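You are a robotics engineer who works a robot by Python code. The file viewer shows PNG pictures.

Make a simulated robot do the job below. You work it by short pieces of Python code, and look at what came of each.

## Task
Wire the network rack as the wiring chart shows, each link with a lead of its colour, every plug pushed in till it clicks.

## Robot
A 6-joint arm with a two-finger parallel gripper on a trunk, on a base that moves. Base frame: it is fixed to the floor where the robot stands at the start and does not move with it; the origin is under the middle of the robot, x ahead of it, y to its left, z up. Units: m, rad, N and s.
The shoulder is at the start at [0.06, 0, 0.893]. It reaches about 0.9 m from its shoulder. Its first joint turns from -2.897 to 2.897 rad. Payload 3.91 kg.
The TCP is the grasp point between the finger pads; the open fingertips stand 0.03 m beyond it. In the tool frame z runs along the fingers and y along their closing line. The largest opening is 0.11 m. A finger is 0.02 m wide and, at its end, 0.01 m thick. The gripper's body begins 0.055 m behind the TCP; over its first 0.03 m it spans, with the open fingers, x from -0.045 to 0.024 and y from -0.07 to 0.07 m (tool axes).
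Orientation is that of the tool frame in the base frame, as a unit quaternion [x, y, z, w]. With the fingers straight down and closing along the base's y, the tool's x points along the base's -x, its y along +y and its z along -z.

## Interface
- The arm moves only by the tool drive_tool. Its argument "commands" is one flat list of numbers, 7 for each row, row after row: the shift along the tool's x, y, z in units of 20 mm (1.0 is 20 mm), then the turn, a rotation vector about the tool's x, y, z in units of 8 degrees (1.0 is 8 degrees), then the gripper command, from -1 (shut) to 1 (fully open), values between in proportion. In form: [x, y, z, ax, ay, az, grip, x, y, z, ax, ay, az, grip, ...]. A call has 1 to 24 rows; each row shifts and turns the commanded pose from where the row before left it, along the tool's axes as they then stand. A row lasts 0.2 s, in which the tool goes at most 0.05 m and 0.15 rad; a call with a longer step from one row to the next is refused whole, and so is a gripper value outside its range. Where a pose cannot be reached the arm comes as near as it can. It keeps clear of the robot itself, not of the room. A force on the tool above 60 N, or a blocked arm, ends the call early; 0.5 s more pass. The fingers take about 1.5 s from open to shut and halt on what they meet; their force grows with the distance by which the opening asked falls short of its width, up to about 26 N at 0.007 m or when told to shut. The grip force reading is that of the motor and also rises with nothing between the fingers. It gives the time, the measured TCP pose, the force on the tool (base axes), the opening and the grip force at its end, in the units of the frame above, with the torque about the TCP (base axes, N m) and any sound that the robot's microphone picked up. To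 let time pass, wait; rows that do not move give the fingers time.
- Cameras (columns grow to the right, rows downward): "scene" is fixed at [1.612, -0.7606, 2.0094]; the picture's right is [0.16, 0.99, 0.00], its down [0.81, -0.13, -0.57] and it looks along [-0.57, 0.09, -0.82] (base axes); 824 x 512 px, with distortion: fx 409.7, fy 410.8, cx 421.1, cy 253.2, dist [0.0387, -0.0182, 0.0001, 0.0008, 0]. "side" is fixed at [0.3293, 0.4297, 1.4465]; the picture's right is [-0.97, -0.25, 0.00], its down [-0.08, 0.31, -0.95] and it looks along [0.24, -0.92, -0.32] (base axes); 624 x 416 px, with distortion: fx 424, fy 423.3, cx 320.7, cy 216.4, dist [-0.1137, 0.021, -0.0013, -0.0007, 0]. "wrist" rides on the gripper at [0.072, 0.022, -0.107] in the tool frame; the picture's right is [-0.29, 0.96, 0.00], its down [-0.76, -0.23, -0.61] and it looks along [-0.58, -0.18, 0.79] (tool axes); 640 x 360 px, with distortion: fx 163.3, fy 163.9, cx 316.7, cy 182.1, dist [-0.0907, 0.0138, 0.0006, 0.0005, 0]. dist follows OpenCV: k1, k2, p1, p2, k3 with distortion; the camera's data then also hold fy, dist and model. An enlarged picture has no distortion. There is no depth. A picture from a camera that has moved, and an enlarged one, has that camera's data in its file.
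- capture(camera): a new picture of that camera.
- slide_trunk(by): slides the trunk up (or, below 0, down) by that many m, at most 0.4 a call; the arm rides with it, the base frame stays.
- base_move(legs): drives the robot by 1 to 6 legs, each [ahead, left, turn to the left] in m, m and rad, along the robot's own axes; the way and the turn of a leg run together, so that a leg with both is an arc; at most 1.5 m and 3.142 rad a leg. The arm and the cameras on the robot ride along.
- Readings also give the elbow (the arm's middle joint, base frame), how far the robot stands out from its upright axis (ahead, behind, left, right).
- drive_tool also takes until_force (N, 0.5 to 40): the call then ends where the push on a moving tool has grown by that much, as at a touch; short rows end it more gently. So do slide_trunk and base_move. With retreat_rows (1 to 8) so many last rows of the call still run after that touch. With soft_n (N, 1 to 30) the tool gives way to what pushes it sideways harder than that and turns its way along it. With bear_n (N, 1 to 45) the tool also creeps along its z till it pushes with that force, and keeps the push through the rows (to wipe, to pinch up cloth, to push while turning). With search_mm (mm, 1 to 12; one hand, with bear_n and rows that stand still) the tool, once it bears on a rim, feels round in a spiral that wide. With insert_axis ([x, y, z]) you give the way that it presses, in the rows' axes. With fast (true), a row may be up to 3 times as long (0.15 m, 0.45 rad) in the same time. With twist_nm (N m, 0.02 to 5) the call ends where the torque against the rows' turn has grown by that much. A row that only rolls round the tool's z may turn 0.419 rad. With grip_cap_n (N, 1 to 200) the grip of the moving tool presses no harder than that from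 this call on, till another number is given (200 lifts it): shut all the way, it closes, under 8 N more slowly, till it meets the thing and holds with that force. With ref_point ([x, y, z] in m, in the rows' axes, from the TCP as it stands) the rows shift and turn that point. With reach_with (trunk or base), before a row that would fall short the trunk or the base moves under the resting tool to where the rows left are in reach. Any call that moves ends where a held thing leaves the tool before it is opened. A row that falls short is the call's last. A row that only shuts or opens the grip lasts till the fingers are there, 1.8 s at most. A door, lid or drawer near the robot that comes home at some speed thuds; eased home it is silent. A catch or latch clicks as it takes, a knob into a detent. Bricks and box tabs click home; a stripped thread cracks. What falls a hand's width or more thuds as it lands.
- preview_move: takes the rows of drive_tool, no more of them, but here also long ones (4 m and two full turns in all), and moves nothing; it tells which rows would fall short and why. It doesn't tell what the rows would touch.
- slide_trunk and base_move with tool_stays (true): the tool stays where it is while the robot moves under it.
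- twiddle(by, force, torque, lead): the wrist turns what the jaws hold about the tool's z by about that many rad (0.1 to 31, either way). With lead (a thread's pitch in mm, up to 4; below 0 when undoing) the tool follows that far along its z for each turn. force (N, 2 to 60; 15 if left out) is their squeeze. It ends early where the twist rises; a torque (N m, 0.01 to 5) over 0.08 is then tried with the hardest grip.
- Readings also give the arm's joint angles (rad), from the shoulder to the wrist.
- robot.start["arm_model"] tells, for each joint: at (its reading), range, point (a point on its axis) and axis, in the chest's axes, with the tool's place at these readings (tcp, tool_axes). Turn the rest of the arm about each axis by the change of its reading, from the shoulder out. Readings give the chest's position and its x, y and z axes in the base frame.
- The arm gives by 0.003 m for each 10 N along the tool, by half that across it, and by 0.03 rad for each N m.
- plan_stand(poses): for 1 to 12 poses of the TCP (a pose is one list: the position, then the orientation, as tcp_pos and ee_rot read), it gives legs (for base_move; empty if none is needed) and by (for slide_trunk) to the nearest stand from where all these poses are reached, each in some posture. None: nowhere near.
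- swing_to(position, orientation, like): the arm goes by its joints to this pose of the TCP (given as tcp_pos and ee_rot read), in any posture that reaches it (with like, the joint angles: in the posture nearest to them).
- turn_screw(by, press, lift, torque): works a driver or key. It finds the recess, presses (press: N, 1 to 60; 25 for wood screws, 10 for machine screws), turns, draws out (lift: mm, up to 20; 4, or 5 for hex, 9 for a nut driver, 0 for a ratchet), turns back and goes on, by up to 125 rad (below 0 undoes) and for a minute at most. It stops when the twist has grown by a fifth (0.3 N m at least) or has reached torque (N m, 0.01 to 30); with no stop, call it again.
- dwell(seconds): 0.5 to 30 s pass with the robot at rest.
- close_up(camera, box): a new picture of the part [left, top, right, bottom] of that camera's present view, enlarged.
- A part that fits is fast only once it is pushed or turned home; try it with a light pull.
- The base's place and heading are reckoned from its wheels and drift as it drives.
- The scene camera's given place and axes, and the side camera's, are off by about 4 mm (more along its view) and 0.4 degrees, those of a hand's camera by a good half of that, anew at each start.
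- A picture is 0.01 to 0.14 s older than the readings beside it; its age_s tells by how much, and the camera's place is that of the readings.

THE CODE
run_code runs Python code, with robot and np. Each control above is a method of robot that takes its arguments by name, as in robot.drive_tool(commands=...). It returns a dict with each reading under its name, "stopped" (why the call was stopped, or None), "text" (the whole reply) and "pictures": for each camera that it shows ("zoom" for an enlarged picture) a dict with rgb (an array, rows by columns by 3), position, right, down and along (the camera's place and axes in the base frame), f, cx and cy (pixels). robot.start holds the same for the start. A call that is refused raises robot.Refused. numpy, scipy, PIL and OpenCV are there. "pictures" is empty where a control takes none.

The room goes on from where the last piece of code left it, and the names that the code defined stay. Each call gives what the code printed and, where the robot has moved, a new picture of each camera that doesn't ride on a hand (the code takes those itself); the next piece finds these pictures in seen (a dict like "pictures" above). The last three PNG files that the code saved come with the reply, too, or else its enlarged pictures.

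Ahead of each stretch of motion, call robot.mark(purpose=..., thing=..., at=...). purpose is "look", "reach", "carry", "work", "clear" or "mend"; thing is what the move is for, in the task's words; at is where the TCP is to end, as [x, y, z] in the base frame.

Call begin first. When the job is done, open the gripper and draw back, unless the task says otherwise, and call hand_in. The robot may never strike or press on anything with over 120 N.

Request:
begin()

```text
The code runs in /workdir/runs/start0.
time: 0.0
tcp_pos: [0.0915, -0.4232, 1.1453]
ee_rot: [0.0, 1.0, 0.0, 0.0]
contact_force: [0.1, -0.5, -0.4]
wrist_torque: [0.02, 0.0, 0.02]
gripper_width: 0.1097
grip_force: 0.0
joint angles: [1.494, 0.374, 0.0, 0.784, 0.0, 1.986, -1.494]
elbow: [0.0657, -0.1046, 1.2441]
trunk travel left (down, up): [-0.333, 0.257]
robot x, y, heading: [-0.0005, -0.001, -0.004]
stands out: [0.296, 0.296, 0.296, 0.493]
chest position: [-0.0006, 0.001, 0.8928]
chest axes: [[1.0, 0.0, 0.0002], [0.0, 1.0, 0.0004], [-0.0002, -0.0004, 1.0]]
at 0 s; pictures: scene, side
```

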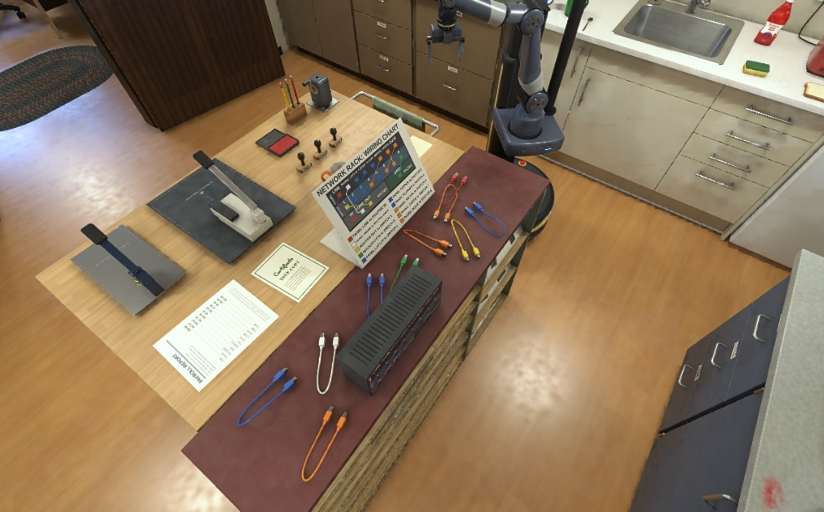

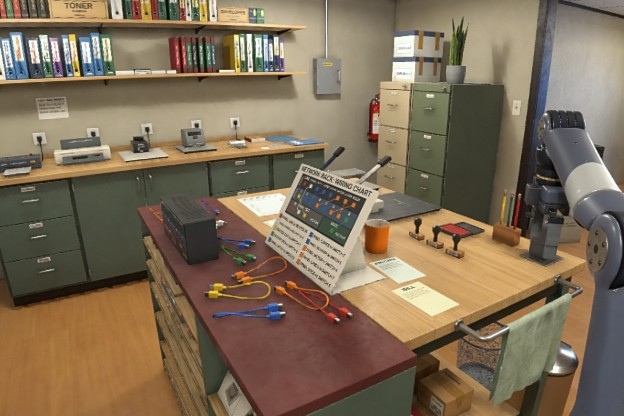

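```python
print(robot.start.keys())
print(robot.start['arm_model'])
from PIL import Image
def save(p,name):
    Image.fromarray(p['rgb']).save(name)
r=robot.close_up(camera='scene',box=[305,110,445,270]); print(r['text']); save(r['pictures']['zoom'],'a.png')
r=robot.close_up(camera='side',box=[260,155,390,300]); save(r['pictures']['zoom'],'b.png')
r=robot.close_up(camera='scene',box=[320,250,460,410]); save(r['pictures']['zoom'],'c.png')
print({k:(v if k!='rgb' else v.shape) for k,v in r['pictures']['zoom'].items()})
```

```text
dict_keys(['stopped', 'text', 'time', 'tcp_pos', 'ee_rot', 'contact_force', 'wrist_torque', 'gripper_width', 'grip_force', 'joint angles', 'elbow', 'trunk travel left (down, up)', 'robot x, y, heading', 'stands out', 'chest position', 'chest axes', 'pictures', 'arm_model'])
{'at': [1.49435, 0.3728, 0.0, 0.78313, 0.0, 1.98584, -1.49435], 'range': [[-2.86234, 2.86234], [-1.46608, 2.05949], [0.0, 0.0], [0.03491, 2.6529], [-2.86234, 2.86234], [-2.00713, 2.00713], [-3.00197, 3.00197]], 'point': [[0.0602, 0.0003, -0.1655], [0.0602, 0.0004, 0.0001], [0.0633, -0.0392, 0.1019], [0.0683, -0.1038, 0.3501], [0.0767, -0.2139, 0.3661], [0.0927, -0.4224, 0.4582], [0.0927, -0.4224, 0.3882]], 'axis': [[-0.0002, -0.0004, -1.0], [0.9971, 0.0764, -0.0003], [0.0, 0.0, 0.0], [0.9971, 0.0764, -0.0003], [0.07, -0.9123, 0.4035], [0.9971, 0.0764, -0.0003], [-0.0003, -0.0004, -1.0]], 'slides': [False, False, False, False, False, False, False], 'tcp': [0.0927, -0.4224, 0.2532], 'tool_axes': [[-1.0, 0.0, 0.0003], [0.0, 1.0, -0.0004], [-0.0003, -0.0004, -1.0]]}
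3.22 times; it has an f, cx and cy of its own
{'position': array([ 1.612 , -0.7606,  2.0094]), 'right': array([0.1551, 0.9879, 0.    ]), 'down': array([ 0.809 , -0.127 , -0.5739]), 'along': array([-0.567 ,  0.089 , -0.8189]), 'f': 1318.6, 'cx': 511.9, 'cy': 10.3, 'age_s': 0.027, 'rgb': (511, 824, 3)}
at 0 s; pictures: a.png, b.png, c.png
```

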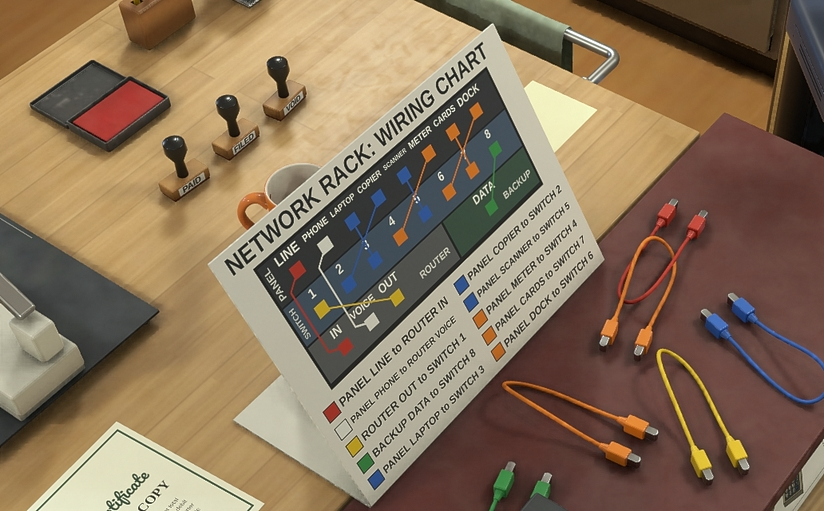

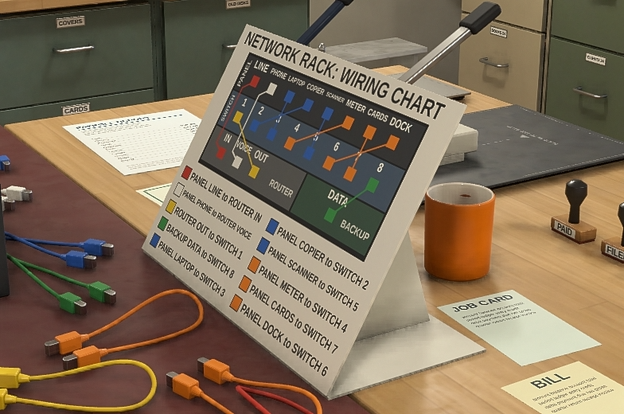

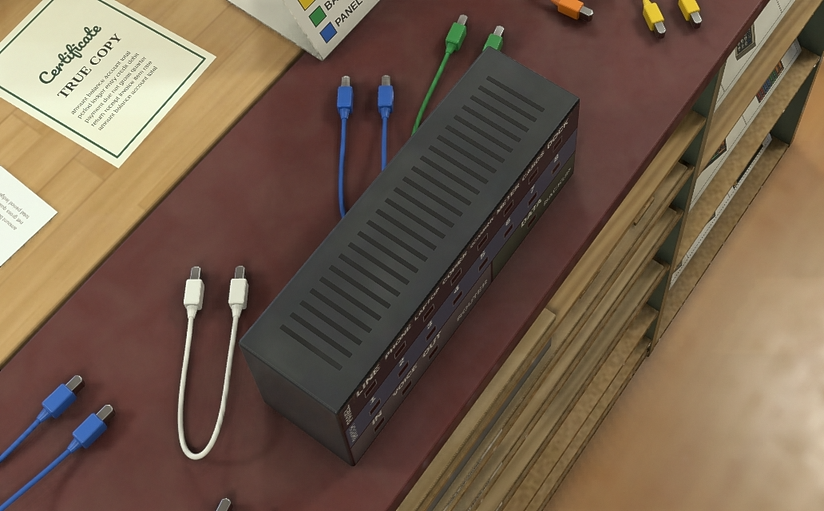

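```python
import cv2, json
from scipy.spatial.transform import Rotation as Rot
def zoom(cam,box,name=None):
    r=robot.close_up(camera=cam,box=list(box)); p=r['pictures']['zoom']
    if name: save(p,name)
    return p
def ray(p,u,v):
    if 'dist' in p and p['dist'] is not None and np.any(p['dist']):
        K=np.array([[p['f'],0,p['cx']],[0,p.get('fy',p['f']),p['cy']],[0,0,1.]])
        x,y=cv2.undistortPoints(np.array([[[u,v]]],float),K,np.array(p['dist'],float))[0,0]
    else:
        x=(u-p['cx'])/p['f']; y=(v-p['cy'])/p.get('fy',p['f'])
    d=x*np.array(p['right'])+y*np.array(p['down'])+np.array(p['along'])
    return np.array(p['position'],float),d/np.linalg.norm(d)
def onz(p,u,v,z):
    o,d=ray(p,u,v); return o+d*(z-o[2])/d[2]
def proj(p,X):
    X=np.atleast_2d(X)-np.array(p['position'])
    c=np.stack([X@np.array(p['right']),X@np.array(p['down']),X@np.array(p['along'])],1)
    K=np.array([[p['f'],0,p['cx']],[0,p.get('fy',p['f']),p['cy']],[0,0,1.]])
    dist=np.array(p['dist'],float) if p.get('dist') is not None else np.zeros(5)
    return cv2.projectPoints(c,np.zeros(3),np.zeros(3),K,dist)[0][:,0]
def tri(obs):
    A=np.zeros((3,3));b=np.zeros(3)
    for p,u,v in obs:
        o,d=ray(p,u,v); M=np.eye(3)-np.outer(d,d); A+=M;b+=M@o
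    X=np.linalg.solve(A,b)
    return X,[np.round(proj(p,X)[0]-[u,v],1) for p,u,v in obs]
np.set_printoptions(precision=4,suppress=True,linewidth=160)
S0=robot.start['pictures']['scene']; D0=robot.start['pictures']['side']
print({k:v for k,v in S0.items() if k!='rgb'})
pa=zoom('side',[262,205,366,275],'a.png')
pb=zoom('side',[150,185,294,281],'b.png')
pc=zoom('side',[195,250,365,335],'c.png')
```

```text
{'position': array([ 1.612 , -0.7606,  2.0094]), 'right': array([0.1551, 0.9879, 0.    ]), 'down': array([ 0.809 , -0.127 , -0.5739]), 'along': array([-0.567 ,  0.089 , -0.8189]), 'f': 409.7, 'cx': 421.1, 'cy': 253.2, 'fy': 410.8, 'dist': array([ 0.0387, -0.0182,  0.0001,  0.0008,  0.    ]), 'model': 'radial', 'age_s': 0.027}
at 0 s; pictures: a.png, b.png, c.png
```

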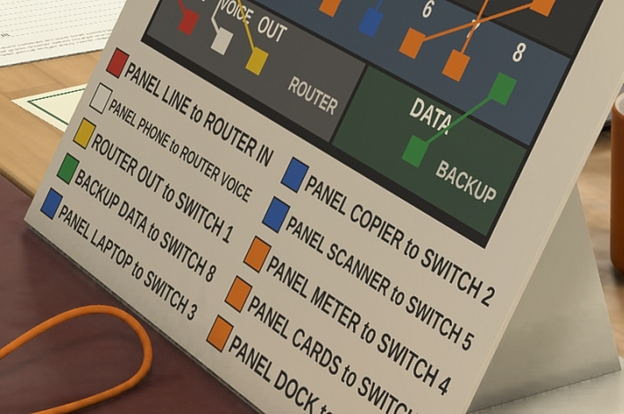

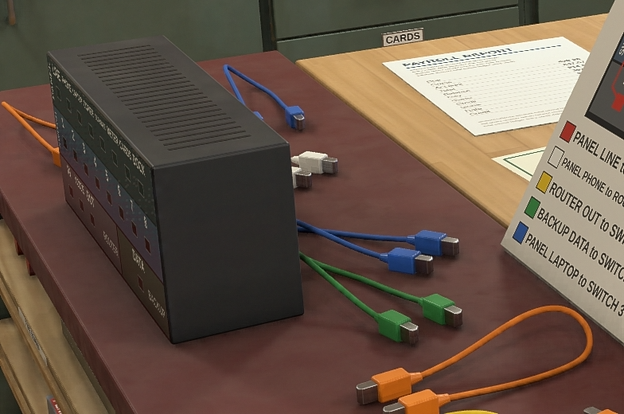

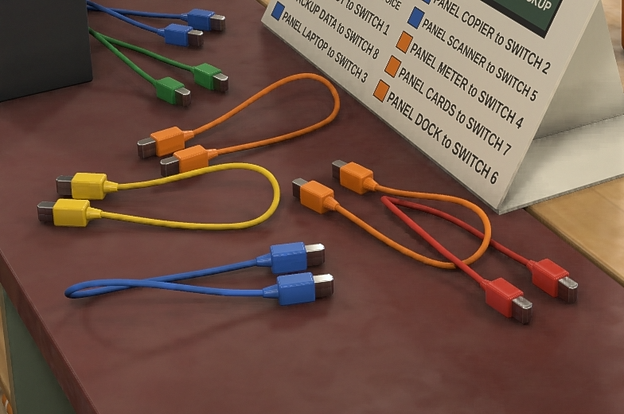

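```python
for n,s,d in [('counter corner near robot',(551,179),(254,446)),('corner back',(474,147),(416,355))]:
    print(n,tri([(S0,*s),(D0,*d)]))
ps1=zoom('scene',[395,160,525,275],'a.png')
ps2=zoom('scene',[330,255,450,400],'b.png')
ps3=zoom('scene',[220,320,380,490],'c.png')
```

```text
counter corner near robot (array([ 0.5602, -0.0687,  0.8557]), [array([3.9, 2.9]), array([ 9.7, -5.9])])
corner back (array([ 0.3248, -0.3411,  0.8742]), [array([-0.8, -1.4]), array([-2.4,  2. ])])
at 0 s; pictures: a.png, b.png, c.png
```

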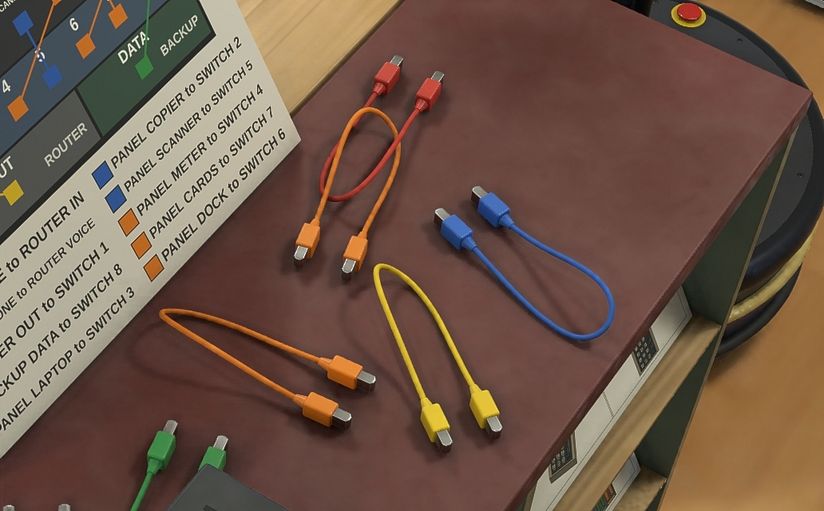

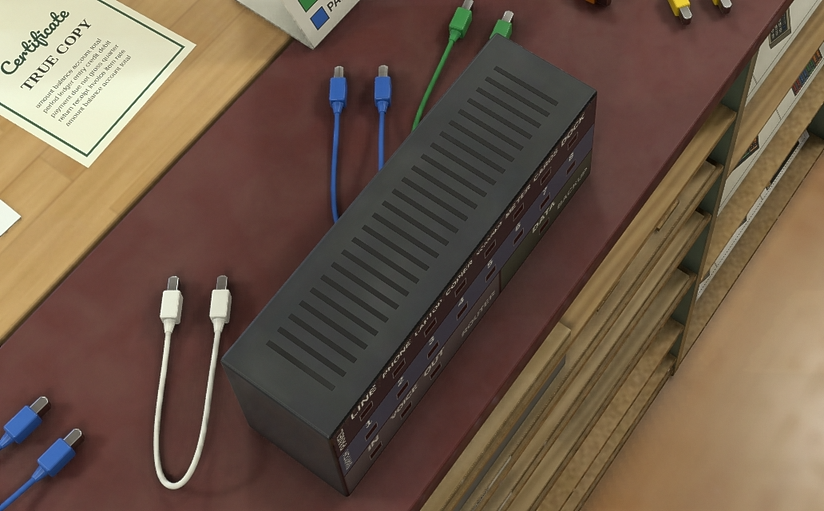

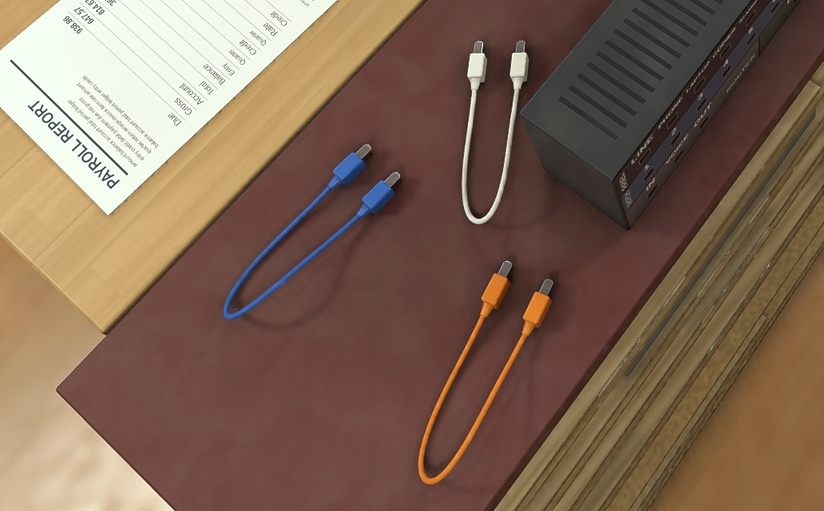

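```python
z1=zoom('scene',[436,170,476,225],'a.png')
z2=zoom('side',[255,280,360,330],'b.png')
z3=zoom('scene',[355,320,425,400],'c.png')
print(z1['f'],z2['f'],z3['f'])
```

```text
3823.4 2493.2 2642.5
at 0 s; pictures: a.png, b.png, c.png
```

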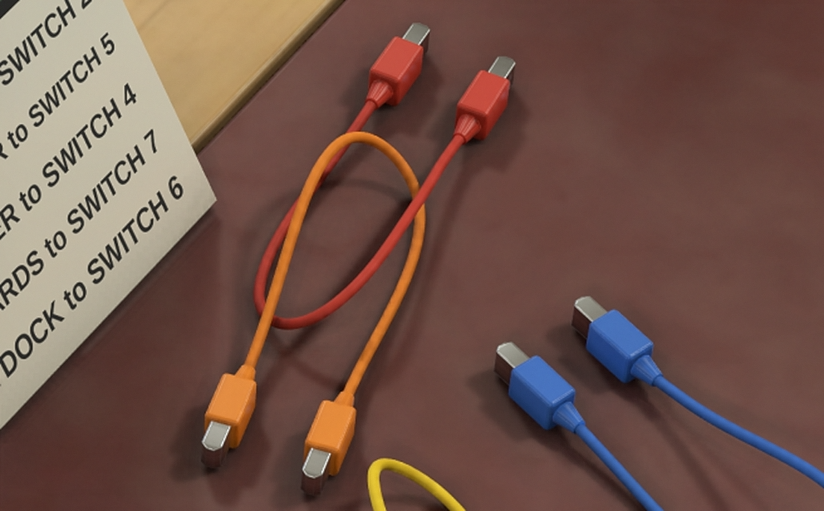

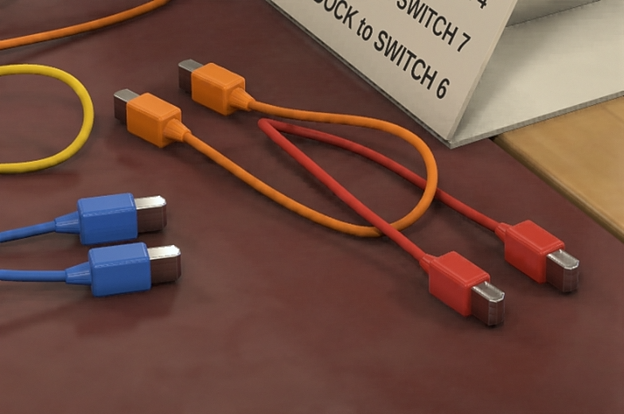

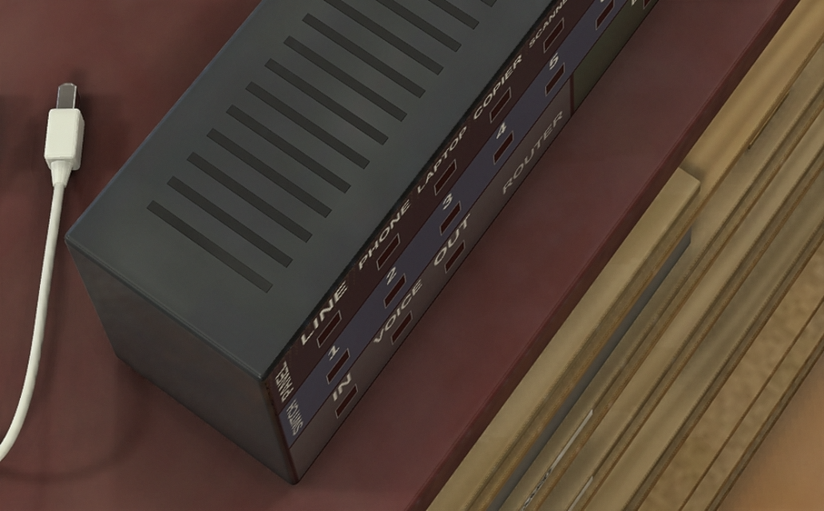

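```python
zr_side=zoom('side',[152,190,232,270],'a.png')
zr_s1=zoom('scene',[335,325,420,400],'b.png')
zr_s2=zoom('scene',[385,258,470,338],'c.png')
```

```text
at 0 s; pictures: a.png, b.png, c.png
```

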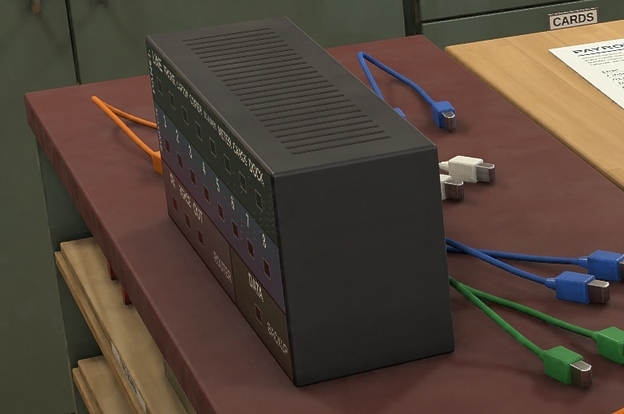

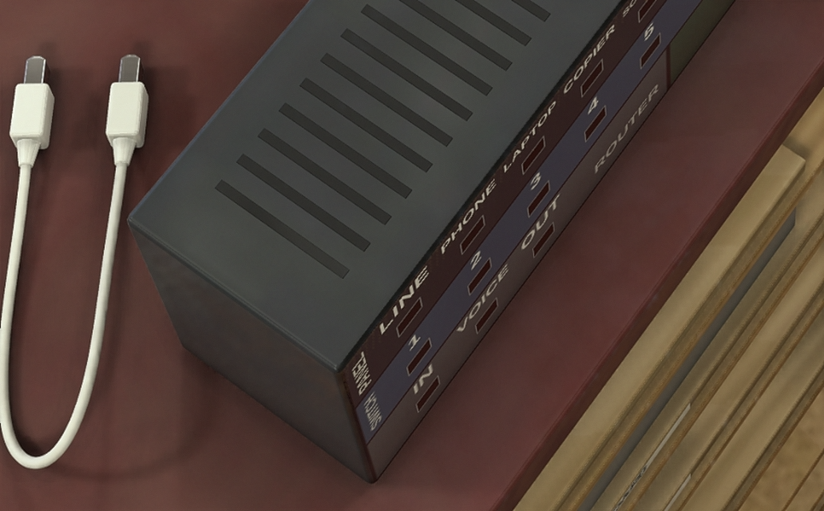

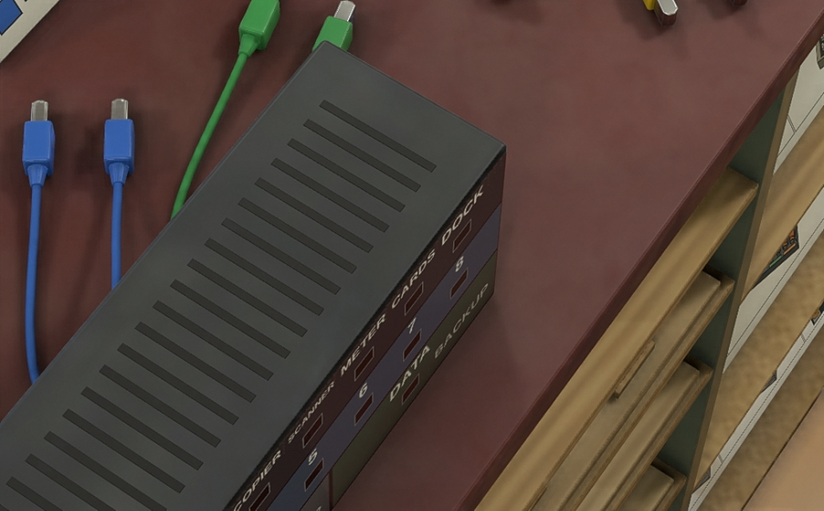

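```python
pts={
'TFR':[(zr_s2,505,146),(zr_side,274,174)],
'TBR':[(zr_s2,326,41),(zr_side,437,146)],
'TFL':[(zr_s1,338,372),(zr_side,147,36)],
'TBL':[(zr_s1,128,219),(zr_side,283,17)],
'BFR':[(zr_s2,494,296),(zr_side,297,387)],
'BFL':[(zr_s1,373,483),(zr_side,168,214)],
'DOCK':[(zr_s2,462,235),(zr_side,259,201)],
'8':[(zr_s2,459,283),(zr_side,267,269)],
'DATA':[(zr_s2,410,390),(zr_side,258,315)],
'LINE':[(zr_s1,410,318),(zr_side,159,86)],
'1':[(zr_s1,419,357),(zr_side,168,146)],
'IN':[(zr_s1,428,394),(zr_side,175,205)],
'OUT':[(zr_s1,543,241),(zr_side,200,238)],
}
P={}
for k,o in pts.items():
    X,e=tri(o);P[k]=X;print(k,X,e)
print(np.linalg.norm(P['TFR']-P['TFL']),np.linalg.norm(P['TFR']-P['TBR']))
d=P['TFR']-P['TFL'];print(np.degrees(np.arctan2(d[1],d[0])))
for n,uv in [('c0',(551,179)),('c1',(474,147)),('c2',(181,450)),('e',(312,511)),('e2',(490,267))]:
    print(n,onz(S0,*uv,0.868))
```

```text
TFR [ 1.0265 -0.6109  1.0188] [array([-4.4, -4.3]), array([-4.2,  1.9])]
TBR [ 0.9586 -0.6807  1.0182] [array([-4.6, -5.2]), array([-4.5,  2.5])]
TFL [ 1.2717 -0.8428  1.02  ] [array([-5.8, -5.8]), array([-3.9,  1.5])]
TBL [ 1.2048 -0.9131  1.0201] [array([-3.1, -3.4]), array([-2. ,  0.9])]
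BFR [ 1.0274 -0.611   0.8812] [array([-4.6, -4.3]), array([-4.7,  2. ])]
BFL [ 1.2724 -0.8431  0.8848] [array([-3.4, -3.3]), array([-2.4,  0.8])]
DOCK [ 1.0532 -0.6336  0.9915] [array([-3.3, -3.2]), array([-3.1,  1.3])]
8 [ 1.0532 -0.6338  0.9471] [array([-3.3, -3.2]), array([-3.2,  1.3])]
DATA [ 1.0814 -0.6604  0.9024] [array([-3. , -2.9]), array([-2.8,  1.1])]
LINE [ 1.2472 -0.8169  0.9928] [array([-4.3, -4.2]), array([-2.9,  1.1])]
1 [ 1.2467 -0.8174  0.9481] [array([-4.4, -4.3]), array([-3.1,  1.1])]
IN [ 1.2469 -0.8175  0.9035] [array([-3.7, -3.6]), array([-2.6,  1. ])]
OUT [ 1.1921 -0.7653  0.9034] [array([-3.7, -3.5]), array([-2.8,  1. ])]
0.3375370305233378 0.09734217626219697
136.60230035632694
c0 [ 0.554  -0.0856  0.868 ]
c1 [ 0.3268 -0.3374  0.868 ]
c2 [ 1.3241 -1.328   0.868 ]
e [ 1.5081 -1.0032  0.868 ]
e2 [ 0.9123 -0.4193  0.868 ]
at 0 s; pictures: none, as the robot has not moved
```

```python
ux=(P['TFR']-P['TFL']);ux[2]=0;ux/=np.linalg.norm(ux); uz=np.array([0,0,1.]); uy=np.cross(uz,ux)
O0=(P['TFR']+P['TFL'])/2; O0[2]=0
RW0=np.stack([ux,uy,uz],1)
def r2w0(x): return O0+np.asarray(x)@RW0.T
def w2r0(x): return (np.asarray(x)-O0)@RW0
def plan(p,z,xr,yr,res,f=r2w0,grid=0.1):
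    xs=np.arange(xr[0],xr[1],res); ys=np.arange(yr[1],yr[0],-res)
    X,Y=np.meshgrid(xs,ys); W=f(np.stack([X.ravel(),Y.ravel(),np.full(X.size,z)],1))
    c=(W-p['position']); zc=c@p['along']; x=c@p['right']/zc; y=c@p['down']/zc
    r2=x*x+y*y
    if p.get('dist') is not None:
        k1,k2,p1,p2,k3=p['dist']; s=1+k1*r2+k2*r2*r2
        x,y=x*s+2*p1*x*y+p2*(r2+2*x*x),y*s+p1*(r2+2*y*y)+2*p2*x*y
    u=x*p['f']+p['cx'];v=y*p.get('fy',p['f'])+p['cy']; u[(zc<0)|(r2>4)]=-5
    im=cv2.remap(p['rgb'],u.reshape(X.shape).astype('f4'),v.reshape(X.shape).astype('f4'),cv2.INTER_CUBIC)
    if grid:
      for g in np.arange(np.ceil(xr[0]/grid),xr[1]/grid):
        c_=int(round((g*grid-xr[0])/res)); im[::4,min(c_,im.shape[1]-1)]=(0,255,255); cv2.putText(im,'%.2f'%(g*grid),(c_+2,12),0,0.35,(255,255,255),1)
      for g in np.arange(np.ceil(yr[0]/grid),yr[1]/grid):
        c_=int(round((yr[1]-g*grid)/res)); im[min(c_,im.shape[0]-1),::4]=(0,255,255); cv2.putText(im,'%.2f'%(g*grid),(2,c_-2),0,0.35,(255,255,255),1)
    return im
Image.fromarray(plan(S0,0,(-1,2.4),(-1.8,1.0),0.0035,grid=0.25)).save('a.png')
Image.fromarray(plan(S0,0.881,(-0.7,1.1),(-1.2,0.6),0.002)).save('b.png')
print(w2r0([0,0,0]),np.degrees(np.arctan2(RW0[0,1],RW0[0,0])), w2r0(D0['position']), w2r0(S0['position']))
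```

```text
[1.3343 0.2614 0.    ] -136.60230035632694 [ 1.3903 -0.2771  1.4465] [-0.3595 -0.2935  2.0094]
at 0 s; pictures: a.png, b.png
```

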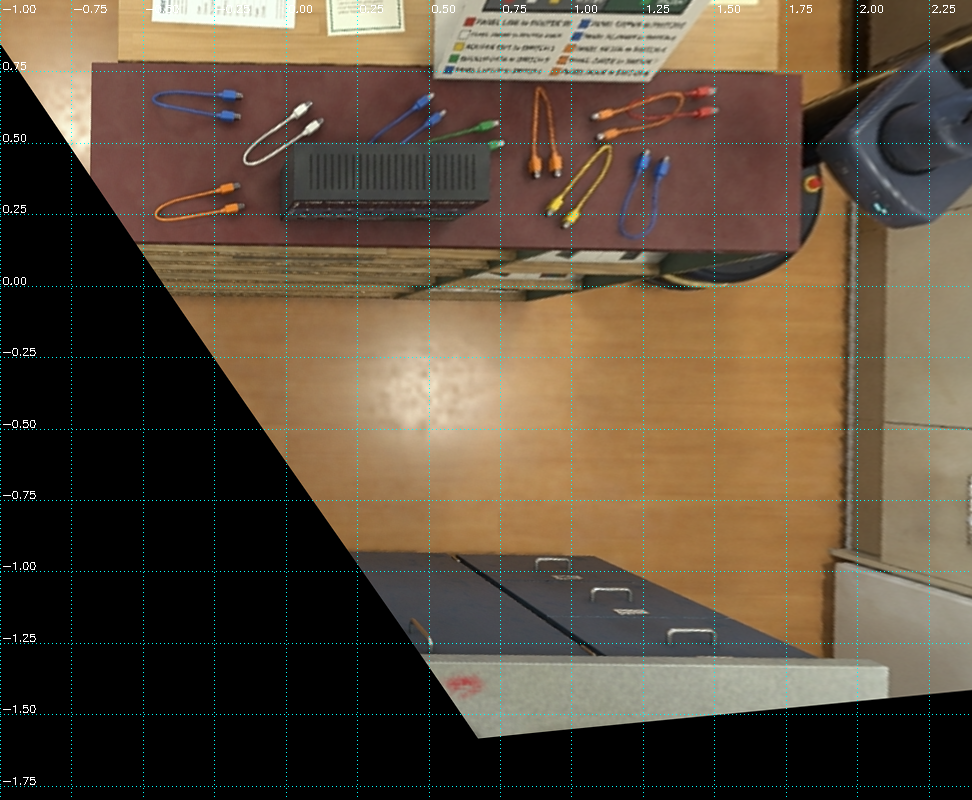

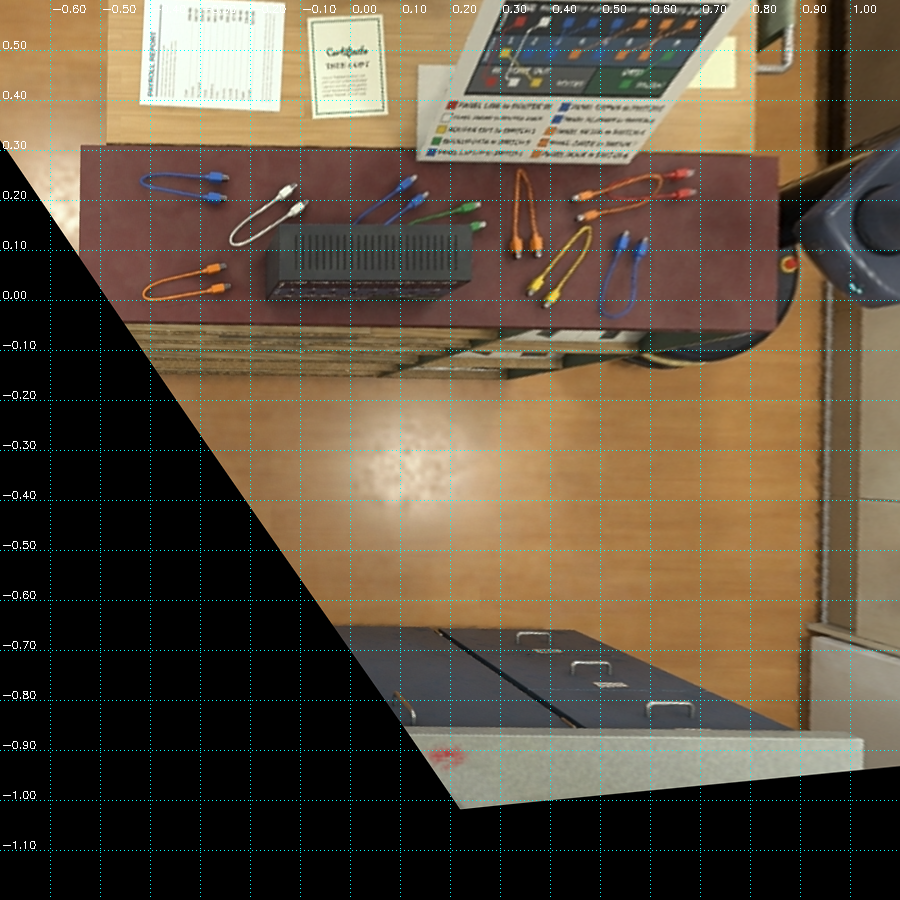

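```python
def face(p,xr,zr,res,y=0,f=None):
    f=f or r2w0
    return plan(p,y,xr,zr,res,f=lambda q:f(q[:,[0,2,1]]),grid=0)
a=zoom('scene',[360,340,400,395]); b=zoom('side',[170,215,205,268])
ia=face(a,(-0.175,-0.02),(0.875,1.025),0.0003); ib=face(b,(0.02,0.175),(0.875,1.025),0.0003)
g=lambda im:(255*(im/255.)**0.6).astype('u1')
Image.fromarray(g(np.hstack([ia,ib]))).save('a.png')
c=zoom('side',[262,300,292,322],'b.png')
c2=zoom('side',[325,300,360,326],'c.png')
```

```text
at 0 s; pictures: a.png, b.png, c.png
```

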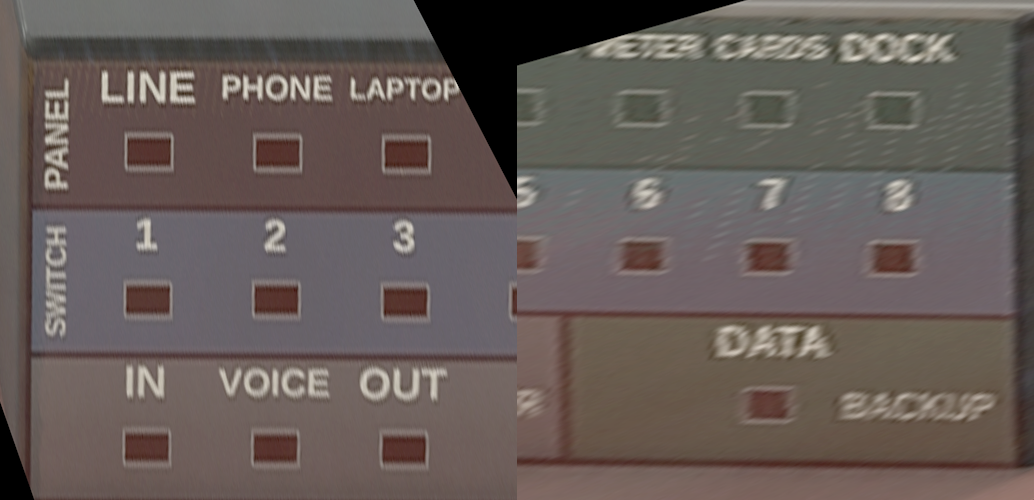

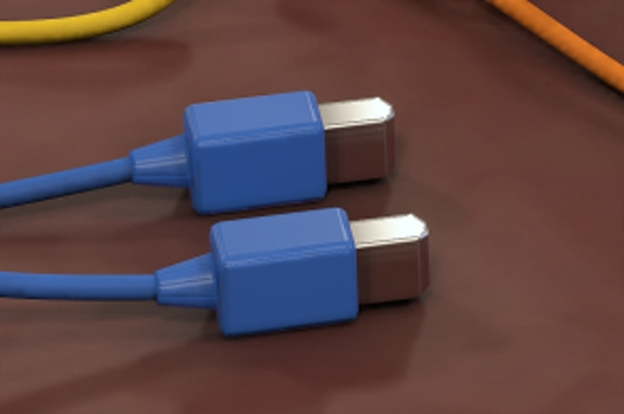

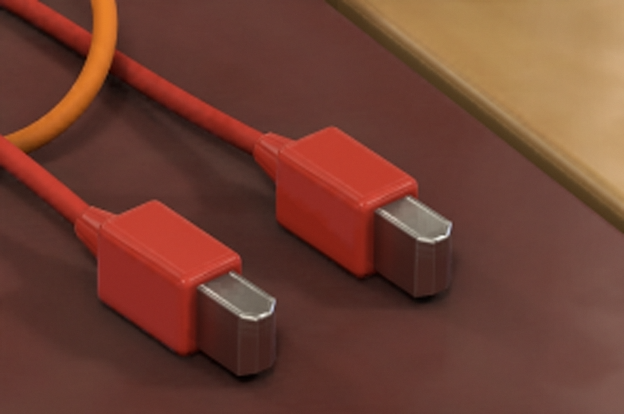

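```python
c3=zoom('scene',[446,170,470,188],'a.png')
zoom('scene',[405,0,500,70],'b.png')
zoom('side',[495,160,615,280],'c.png')
print(c['f'],c2['f'],c3['f'])
```

```text
5892.2 5892.2 6480.6
at 0 s; pictures: a.png, b.png, c.png
```

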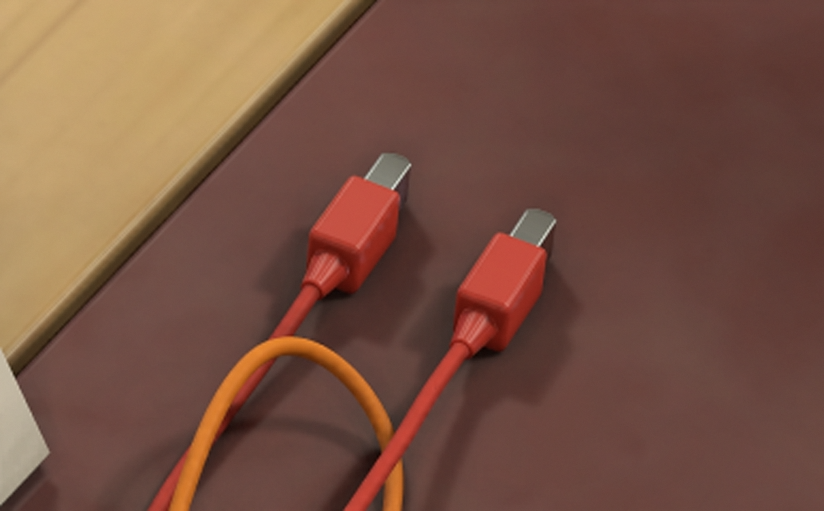

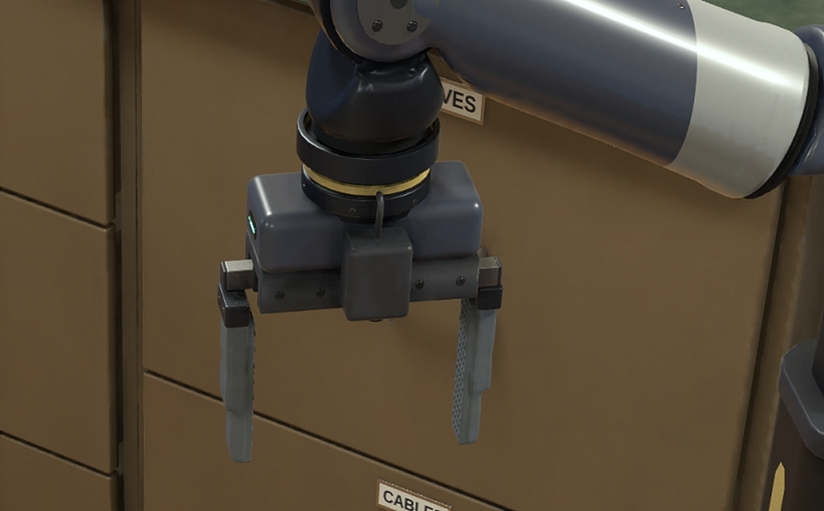

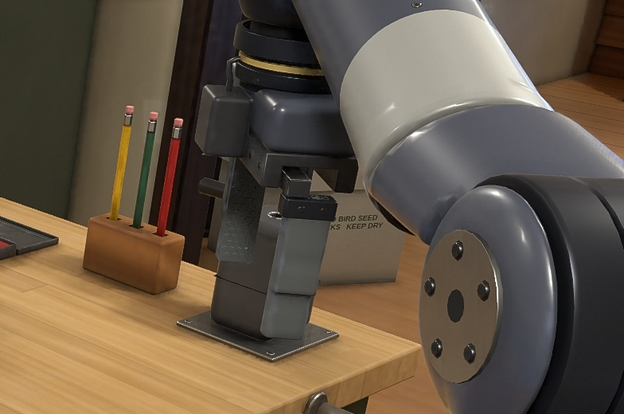

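```python
Q={}
for k,s,d in [('rear far',(457,291),(158,200)),('rear near',(500,314),(99,227)),('front far',(499,232),(242,259)),('front near',(547,252),(187,286)),('rear near bot',(500,352),(97,300)),('nose base near',(541,247),(198,287)),('nose base far',(512,235),(235,272)),('nose tip near',(555,214),(245,319)),('nose tip far',(526,209),(276,303)),('boot end',(460,349),(80,226))]:
    X,e=tri([(c3,*s),(c2,*d)]);Q[k]=w2r0(X);print(k,Q[k],e)
print('len',np.linalg.norm(Q['rear near']-Q['front near']),'wid',np.linalg.norm(Q['rear near']-Q['rear far']),np.linalg.norm(Q['front near']-Q['front far']),'h',np.linalg.norm(Q['rear near']-Q['rear near bot']))
print('nose w',np.linalg.norm(Q['nose base near']-Q['nose base far']),'nose l',np.linalg.norm(Q['nose base near']-Q['nose tip near']))
# nose height from side view
o,d=ray(c2,245,319); X=r2w0(Q['nose tip near']); 
for h in [0.008,0.010,0.012,0.014]: print(h,proj(c2,X-[0,0,h])-proj(c2,X))
w=robot.capture(camera='wrist')['pictures']['wrist']; save(w,'a.png'); print({k:v for k,v in w.items() if k!='rgb'})
```

```text
rear far [0.6459 0.2162 0.8931] [array([-7.1, -9.9]), array([-13.3,   9.8])]
rear near [0.6461 0.204  0.892 ] [array([-6.8, -9.2]), array([-12.6,   9.2])]
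front far [0.6689 0.2182 0.8929] [array([-7. , -9.9]), array([-13.5,  10.1])]
front near [0.6703 0.2057 0.8924] [array([ -7.8, -10.8]), array([-15. ,  11.2])]
rear near bot [0.6471 0.2032 0.8784] [array([-6.2, -8.4]), array([-11.6,   8.4])]
nose base near [0.671  0.2077 0.8921] [array([ -7.3, -10. ]), array([-13.9,  10.4])]
nose base far [0.6706 0.2156 0.8921] [array([ -7.2, -10.1]), array([-13.9,  10.4])]
nose tip near [0.6825 0.2101 0.8917] [array([-5.7, -7.9]), array([-11. ,   8.1])]
nose tip far [0.6807 0.2174 0.8912] [array([-6.4, -9. ]), array([-12.4,   9.3])]
boot end [0.6355 0.2077 0.886 ] [array([-4.7, -6.4]), array([-8.7,  6.2])]
len 0.024254576703522834 wid 0.012196933112868198 0.012580943580919263 h 0.013584433409655091
nose w 0.007891956077996127 nose l 0.01175579647672737
0.008 [[-0.5907 41.0569]]
0.01 [[-0.738  51.2879]]
0.012 [[-0.885  61.5056]]
0.014 [[-1.0318 71.7101]]
{'position': array([ 0.0203, -0.404 ,  1.2525]), 'right': array([0.2908, 0.9568, 0.0025]), 'down': array([ 0.7598, -0.2327,  0.6071]), 'along': array([ 0.5814, -0.1746, -0.7946]), 'f': 163.3, 'cx': 316.7, 'cy': 182.1, 'fy': 163.9, 'dist': array([-0.0907,  0.0138,  0.0006,  0.0005,  0.    ]), 'model': 'radial', 'age_s': 0.031}
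at 0 s; pictures: a.png
```

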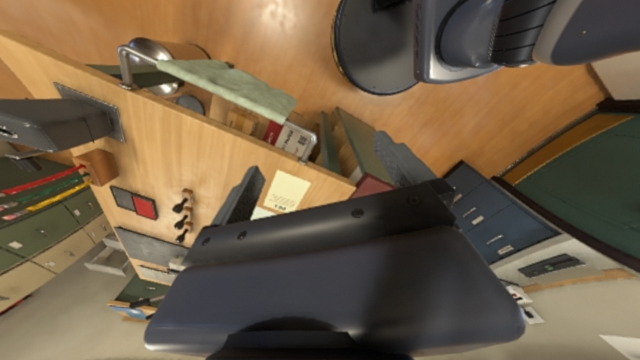

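```python
def Rx(a): c,s=np.cos(a),np.sin(a); return np.array([[1,0,0],[0,c,-s],[0,s,c]])
def Ry(a): c,s=np.cos(a),np.sin(a); return np.array([[c,0,s],[0,1,0],[-s,0,c]])
def Rz(a): c,s=np.cos(a),np.sin(a); return np.array([[c,-s,0],[s,c,0],[0,0,1]])
am=robot.start['arm_model']; q0=np.array(am['at'])
SH=np.array([0.0602,0,0]); 
UA=(Rz(-q0[0])@Ry(q0[1])).T@(np.array(am['point'][3])-np.array(am['point'][1])); UA[1]=0
FA=(Rz(-q0[0])@Ry(q0[1]+q0[3])).T@(np.array(am['point'][5])-np.array(am['point'][3])); FA[1]=0
LT=0.205; print(UA,FA)
LIM=np.array(am['range'])[[0,1,3,4,5,6]]
def fk(q):
    R1=Rz(-q[0]); R2=R1@Ry(q[1]); R3=R2@Ry(q[2]); e=SH+R2@UA; w=e+R3@FA
    R=R3@Rz(q[3])@Ry(q[4])@Rz(q[5]); return w+R[:,2]*LT,R,e,w,R3
def wrap(a): return (a+np.pi)%(2*np.pi)-np.pi
l1=np.linalg.norm(UA);l2=np.linalg.norm(FA);o1=np.arctan2(UA[0],UA[2]);o2=np.arctan2(FA[0],FA[2])
def ik(p,R):
    w=p-R[:,2]*LT-SH; r=np.hypot(w[0],w[1]); D=np.hypot(r,w[2]); c=(D*D-l1*l1-l2*l2)/(2*l1*l2)
    if abs(c)>1: return []
    g=np.arccos(c); j1=-np.arctan2(w[1],w[0]); a1=np.arctan2(r,w[2])-np.arctan2(l2*np.sin(g),l1+l2*c)
    j2=a1-o1; j3=a1+g-o2-j2
    M=(Rz(-j1)@Ry(j2+j3)).T@R; out=[]
    for s in (1,-1):
        j5=s*np.arccos(np.clip(M[2,2],-1,1)); j4=np.arctan2(s*M[1,2],s*M[0,2]); j6=np.arctan2(s*M[2,1],-s*M[2,0])
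        out.append(np.array([j1,j2,j3,j4,j5,j6]))
    return out
def margin(q): return np.min(np.minimum(q-LIM[:,0],LIM[:,1]-q))
qq=q0[[0,1,3,4,5,6]]; print(fk(qq)[0],am['tcp'],ik(*fk(qq)[:2]))
# plug poses from the scene camera
ims=[plan(zoom('scene',b),0.890,xr,yr,0.0005,grid=0.05) for b,xr,yr in [([385,160,525,285],(0.2,0.72),(-0.06,0.3)),([335,235,440,320],(-0.02,0.32),(0.1,0.3)),([220,320,380,490],(-0.45,-0.05),(-0.06,0.3))]]
for n,i in zip('abc',ims): Image.fromarray(i).save(n+'.png')
```

```text
[-0.0301  0.      0.364 ] [0.0299 0.     0.336 ]
[ 0.0926 -0.4228  0.2531] [0.0927, -0.4224, 0.2532] [array([ 1.4944,  0.3728,  0.7831,  0.    ,  1.9858, -1.4944]), array([ 1.4944,  0.3728,  0.7831, -3.1416, -1.9858,  1.6472])]
at 0 s; pictures: a.png, b.png, c.png
```

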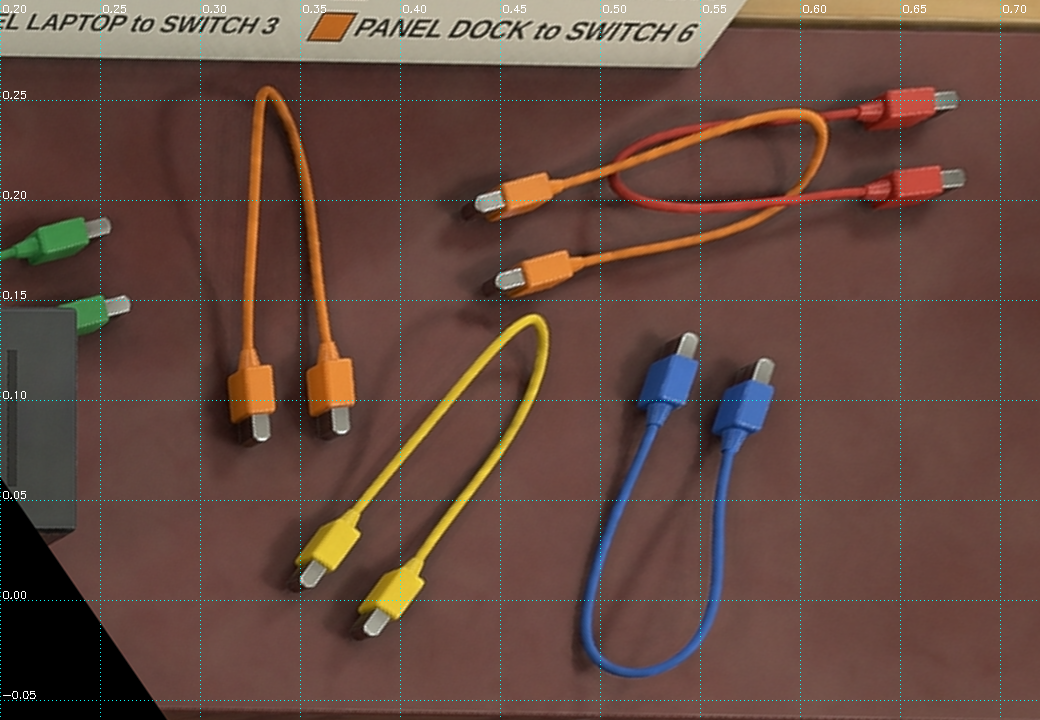

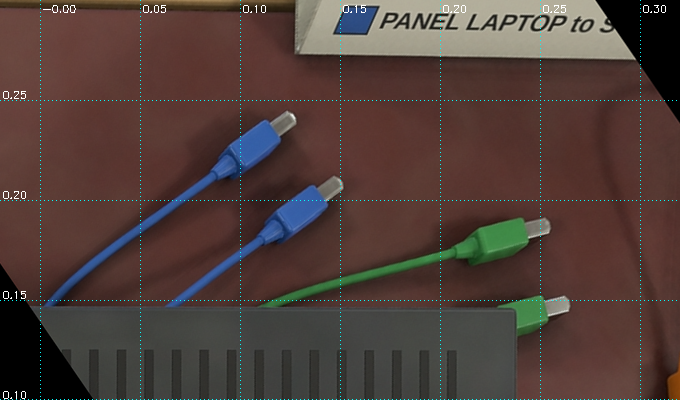

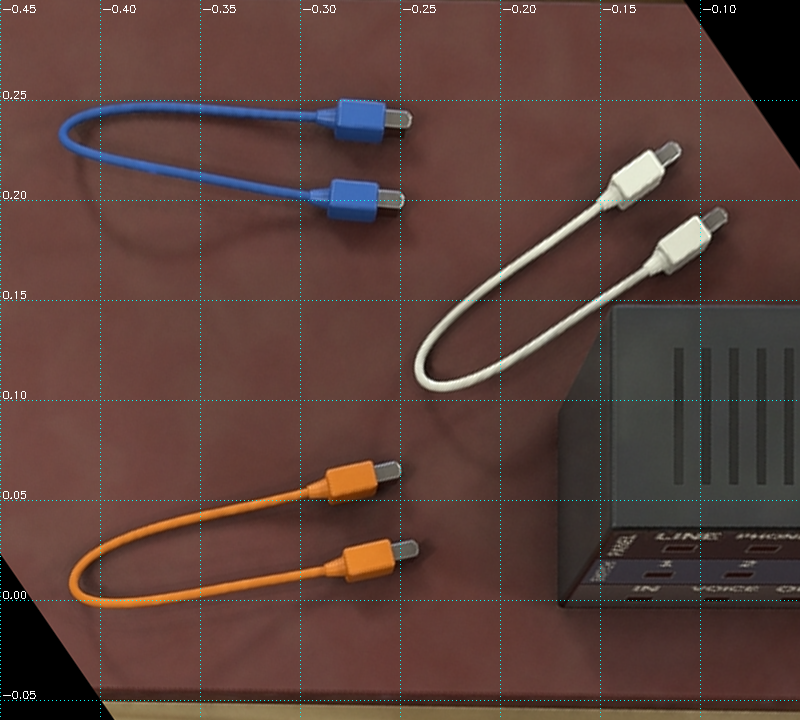

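```python
PL={'red':[(0.655,0.247,5),(0.659,0.207,5)],'orA':[(0.464,0.205,197),(0.474,0.166,197)],'blA':[(0.535,0.110,72),(0.573,0.098,72)],
'yel':[(0.365,0.030,235),(0.397,0.005,235)],'orB':[(0.326,0.105,272),(0.366,0.108,272)],'grn':[(0.231,0.182,14),(0.240,0.143,14)],
'blB':[(0.107,0.228,36),(0.130,0.195,36)],'wht':[(-0.131,0.212,37),(-0.107,0.180,37)],'blC':[(-0.270,0.241,-2),(-0.274,0.201,-2)],'orC':[(-0.275,0.060,9),(-0.266,0.021,9)]}
ZT=0.880
COLX=(np.arange(8)-3.5)*0.038; ROWZ={'t':0.992,'m':0.9475,'b':0.903}
def toolR(a,v,al,top=True):
    a=np.asarray(a,float);v=np.asarray(v,float);c,s=np.cos(al),np.sin(al)
    z=c*a-s*v; x=(s*a+c*v)*(1 if top else -1); return np.stack([x,np.cross(z,x),z],1)
def ikr(p,R,base):
    bx,by,bh,bz=base; B=Rz(bh); return ik(B.T@(np.asarray(p)-[bx,by,bz]),B.T@R)
def best(p,R,base):
    s=ikr(p,R,base); return [round(margin(q),2) for q in s],s
al=np.radians(45)
for base in [(0.3,-0.45,np.pi,1.0),(0.1,-0.45,np.pi,1.0),(-0.1,-0.45,np.pi,1.0),(0.1,-0.45,np.pi,0.85)]:
    print('base',base)
    for k,v in PL.items():
        x,y,h=v[0]; h=np.radians(h); o=[]
        for top in (True,False):
            R=toolR([np.cos(h),np.sin(h),0],[0,0,1],al,top); o.append(best(np.array([x,y,ZT+0.008])-R[:,2]*0.03,R,base)[0])
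        print('  ',k,o)
    for nm,vv in [('left',[-1,0,0]),('right',[1,0,0]),('above',[0,0,1])]:
        o=[]
        for x,z in [(-0.133,0.903),(-0.133,0.992),(0.133,0.903),(0.133,0.992)]:
            R=toolR([0,1,0],vv,al,True); m,s=best(np.array([x,-0.01,z])-R[:,2]*0.03,R,base); o.append(m)
        print('  ',nm,o,s[0] if s else None)
```

```text
base (0.3, -0.45, 3.141592653589793, 1.0)
   red [[], []]
   orA [[], []]
   blA [[np.float64(0.75), np.float64(0.64)], [np.float64(0.75), np.float64(0.64)]]
   yel [[np.float64(-0.11), np.float64(-0.11)], [np.float64(-0.11), np.float64(-0.11)]]
   orB [[], []]
   grn [[np.float64(0.65), np.float64(0.53)], [np.float64(0.65), np.float64(0.53)]]
   blB [[np.float64(0.64), np.float64(0.54)], [np.float64(0.64), np.float64(0.54)]]
   wht [[], []]
   blC [[], []]
   orC [[], []]
   left [[np.float64(0.18), np.float64(0.18)], [np.float64(0.16), np.float64(0.16)], [np.float64(0.44), np.float64(0.44)], [np.float64(0.44), np.float64(0.44)]] [ 0.787   0.7454  1.807  -1.5721  1.5699 -2.16  ]
   right [[np.float64(-0.13), np.float64(0.71)], [np.float64(-0.12), np.float64(0.7)], [np.float64(0.49), np.float64(0.49)], [np.float64(0.5), np.float64(0.5)]] [1.7843 0.6113 2.1532 2.1101 1.3702 1.8922]
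   above [[np.float64(1.14), np.float64(0.79)], [np.float64(1.17), np.float64(0.6)], [np.float64(0.57), np.float64(0.57)], [np.float64(0.67), np.float64(0.54)]] [ 1.1989  0.1563  1.9832 -0.8173  0.36   -2.0883]
base (0.1, -0.45, 3.141592653589793, 1.0)
   red [[], []]
   orA [[], []]
   blA [[np.float64(0.46), np.float64(0.42)], [np.float64(0.46), np.float64(0.42)]]
   yel [[], []]
   orB [[], []]
   grn [[np.float64(0.92), np.float64(0.59)], [np.float64(0.92), np.float64(0.59)]]
   blB [[np.float64(0.96), np.float64(0.61)], [np.float64(0.96), np.float64(0.61)]]
   wht [[np.float64(0.64), np.float64(0.54)], [np.float64(0.64), np.float64(0.54)]]
   blC [[], []]
   orC [[np.float64(0.07), np.float64(0.07)], [np.float64(0.07), np.float64(0.07)]]
   left [[np.float64(0.38), np.float64(0.38)], [np.float64(0.37), np.float64(0.37)], [np.float64(0.49), np.float64(0.49)], [np.float64(0.51), np.float64(0.51)]] [ 1.3104  0.6148  2.1432 -2.0637  1.3821 -1.9068]
   right [[np.float64(0.48), np.float64(0.5)], [np.float64(0.48), np.float64(0.48)], [np.float64(0.45), np.float64(0.45)], [np.float64(0.45), np.float64(0.45)]] [2.3291 0.732  1.8392 1.5936 1.5562 2.141 ]
   above [[np.float64(0.66), np.float64(0.66)], [np.float64(0.76), np.float64(0.65)], [np.float64(0.55), np.float64(0.55)], [np.float64(0.66), np.float64(0.49)]] [1.8989 0.1441 1.9965 0.7715 0.3329 2.1621]
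base (-0.1, -0.45, 3.141592653589793, 1.0)
   red [[], []]
   orA [[], []]
   blA [[], []]
   yel [[], []]
   orB [[], []]
   grn [[np.float64(0.66), np.float64(0.52)], [np.float64(0.66), np.float64(0.52)]]
   blB [[np.float64(0.9), np.float64(0.53)], [np.float64(0.9), np.float64(0.53)]]
   wht [[np.float64(1.02), np.float64(0.63)], [np.float64(1.02), np.float64(0.63)]]
   blC [[], []]
   orC [[np.float64(0.55), np.float64(0.45)], [np.float64(0.55), np.float64(0.45)]]
   left [[np.float64(0.49), np.float64(0.49)], [np.float64(0.57), np.float64(0.57)], [np.float64(0.08), np.float64(0.59)], [np.float64(0.1), np.float64(0.57)]] [ 2.0051  0.6354  2.0851 -2.76    1.1769 -1.7236]
   right [[np.float64(0.48), np.float64(0.48)], [np.float64(0.52), np.float64(0.52)], [np.float64(0.26), np.float64(0.26)], [np.float64(0.24), np.float64(0.24)]] [2.604  0.9961 1.2412 1.4156 1.7648 2.46  ]
   above [[np.float64(0.23), np.float64(0.3)], [np.float64(0.24), np.float64(0.04)], [np.float64(0.47), np.float64(0.47)], [np.float64(0.47), np.float64(0.47)]] [2.3903 0.4181 1.6507 0.9235 0.7047 1.7043]
base (0.1, -0.45, 3.141592653589793, 0.85)
   red [[], []]
   orA [[], []]
   blA [[np.float64(0.46), np.float64(0.2)], [np.float64(0.46), np.float64(0.2)]]
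   yel [[], []]
   orB [[], []]
   grn [[np.float64(0.69), np.float64(0.5)], [np.float64(0.69), np.float64(0.5)]]
   blB [[np.float64(0.78), np.float64(0.46)], [np.float64(0.78), np.float64(0.46)]]
   wht [[np.float64(0.4), np.float64(0.4)], [np.float64(0.4), np.float64(0.4)]]
   blC [[], []]
   orC [[], []]
   left [[np.float64(0.36), np.float64(0.36)], [np.float64(0.34), np.float64(0.34)], [np.float64(0.52), np.float64(0.52)], [np.float64(0.56), np.float64(0.62)]] [ 1.3104  0.1634  2.0374 -1.8996  1.1538 -2.4414]
   right [[np.float64(0.5), np.float64(0.5)], [np.float64(0.59), np.float64(0.59)], [np.float64(0.45), np.float64(0.45)], [np.float64(0.43), np.float64(0.46)]] [2.3291 0.3892 1.7508 1.5854 1.548  2.5722]
   above [[np.float64(0.86), np.float64(0.42)], [np.float64(0.64), np.float64(0.24)], [np.float64(0.53), np.float64(0.21)], [np.float64(0.34), np.float64(0.06)]] [ 1.8989 -0.0371  1.6815  0.3343  0.7676  2.6605]
at 0 s; pictures: none, as the robot has not moved
```

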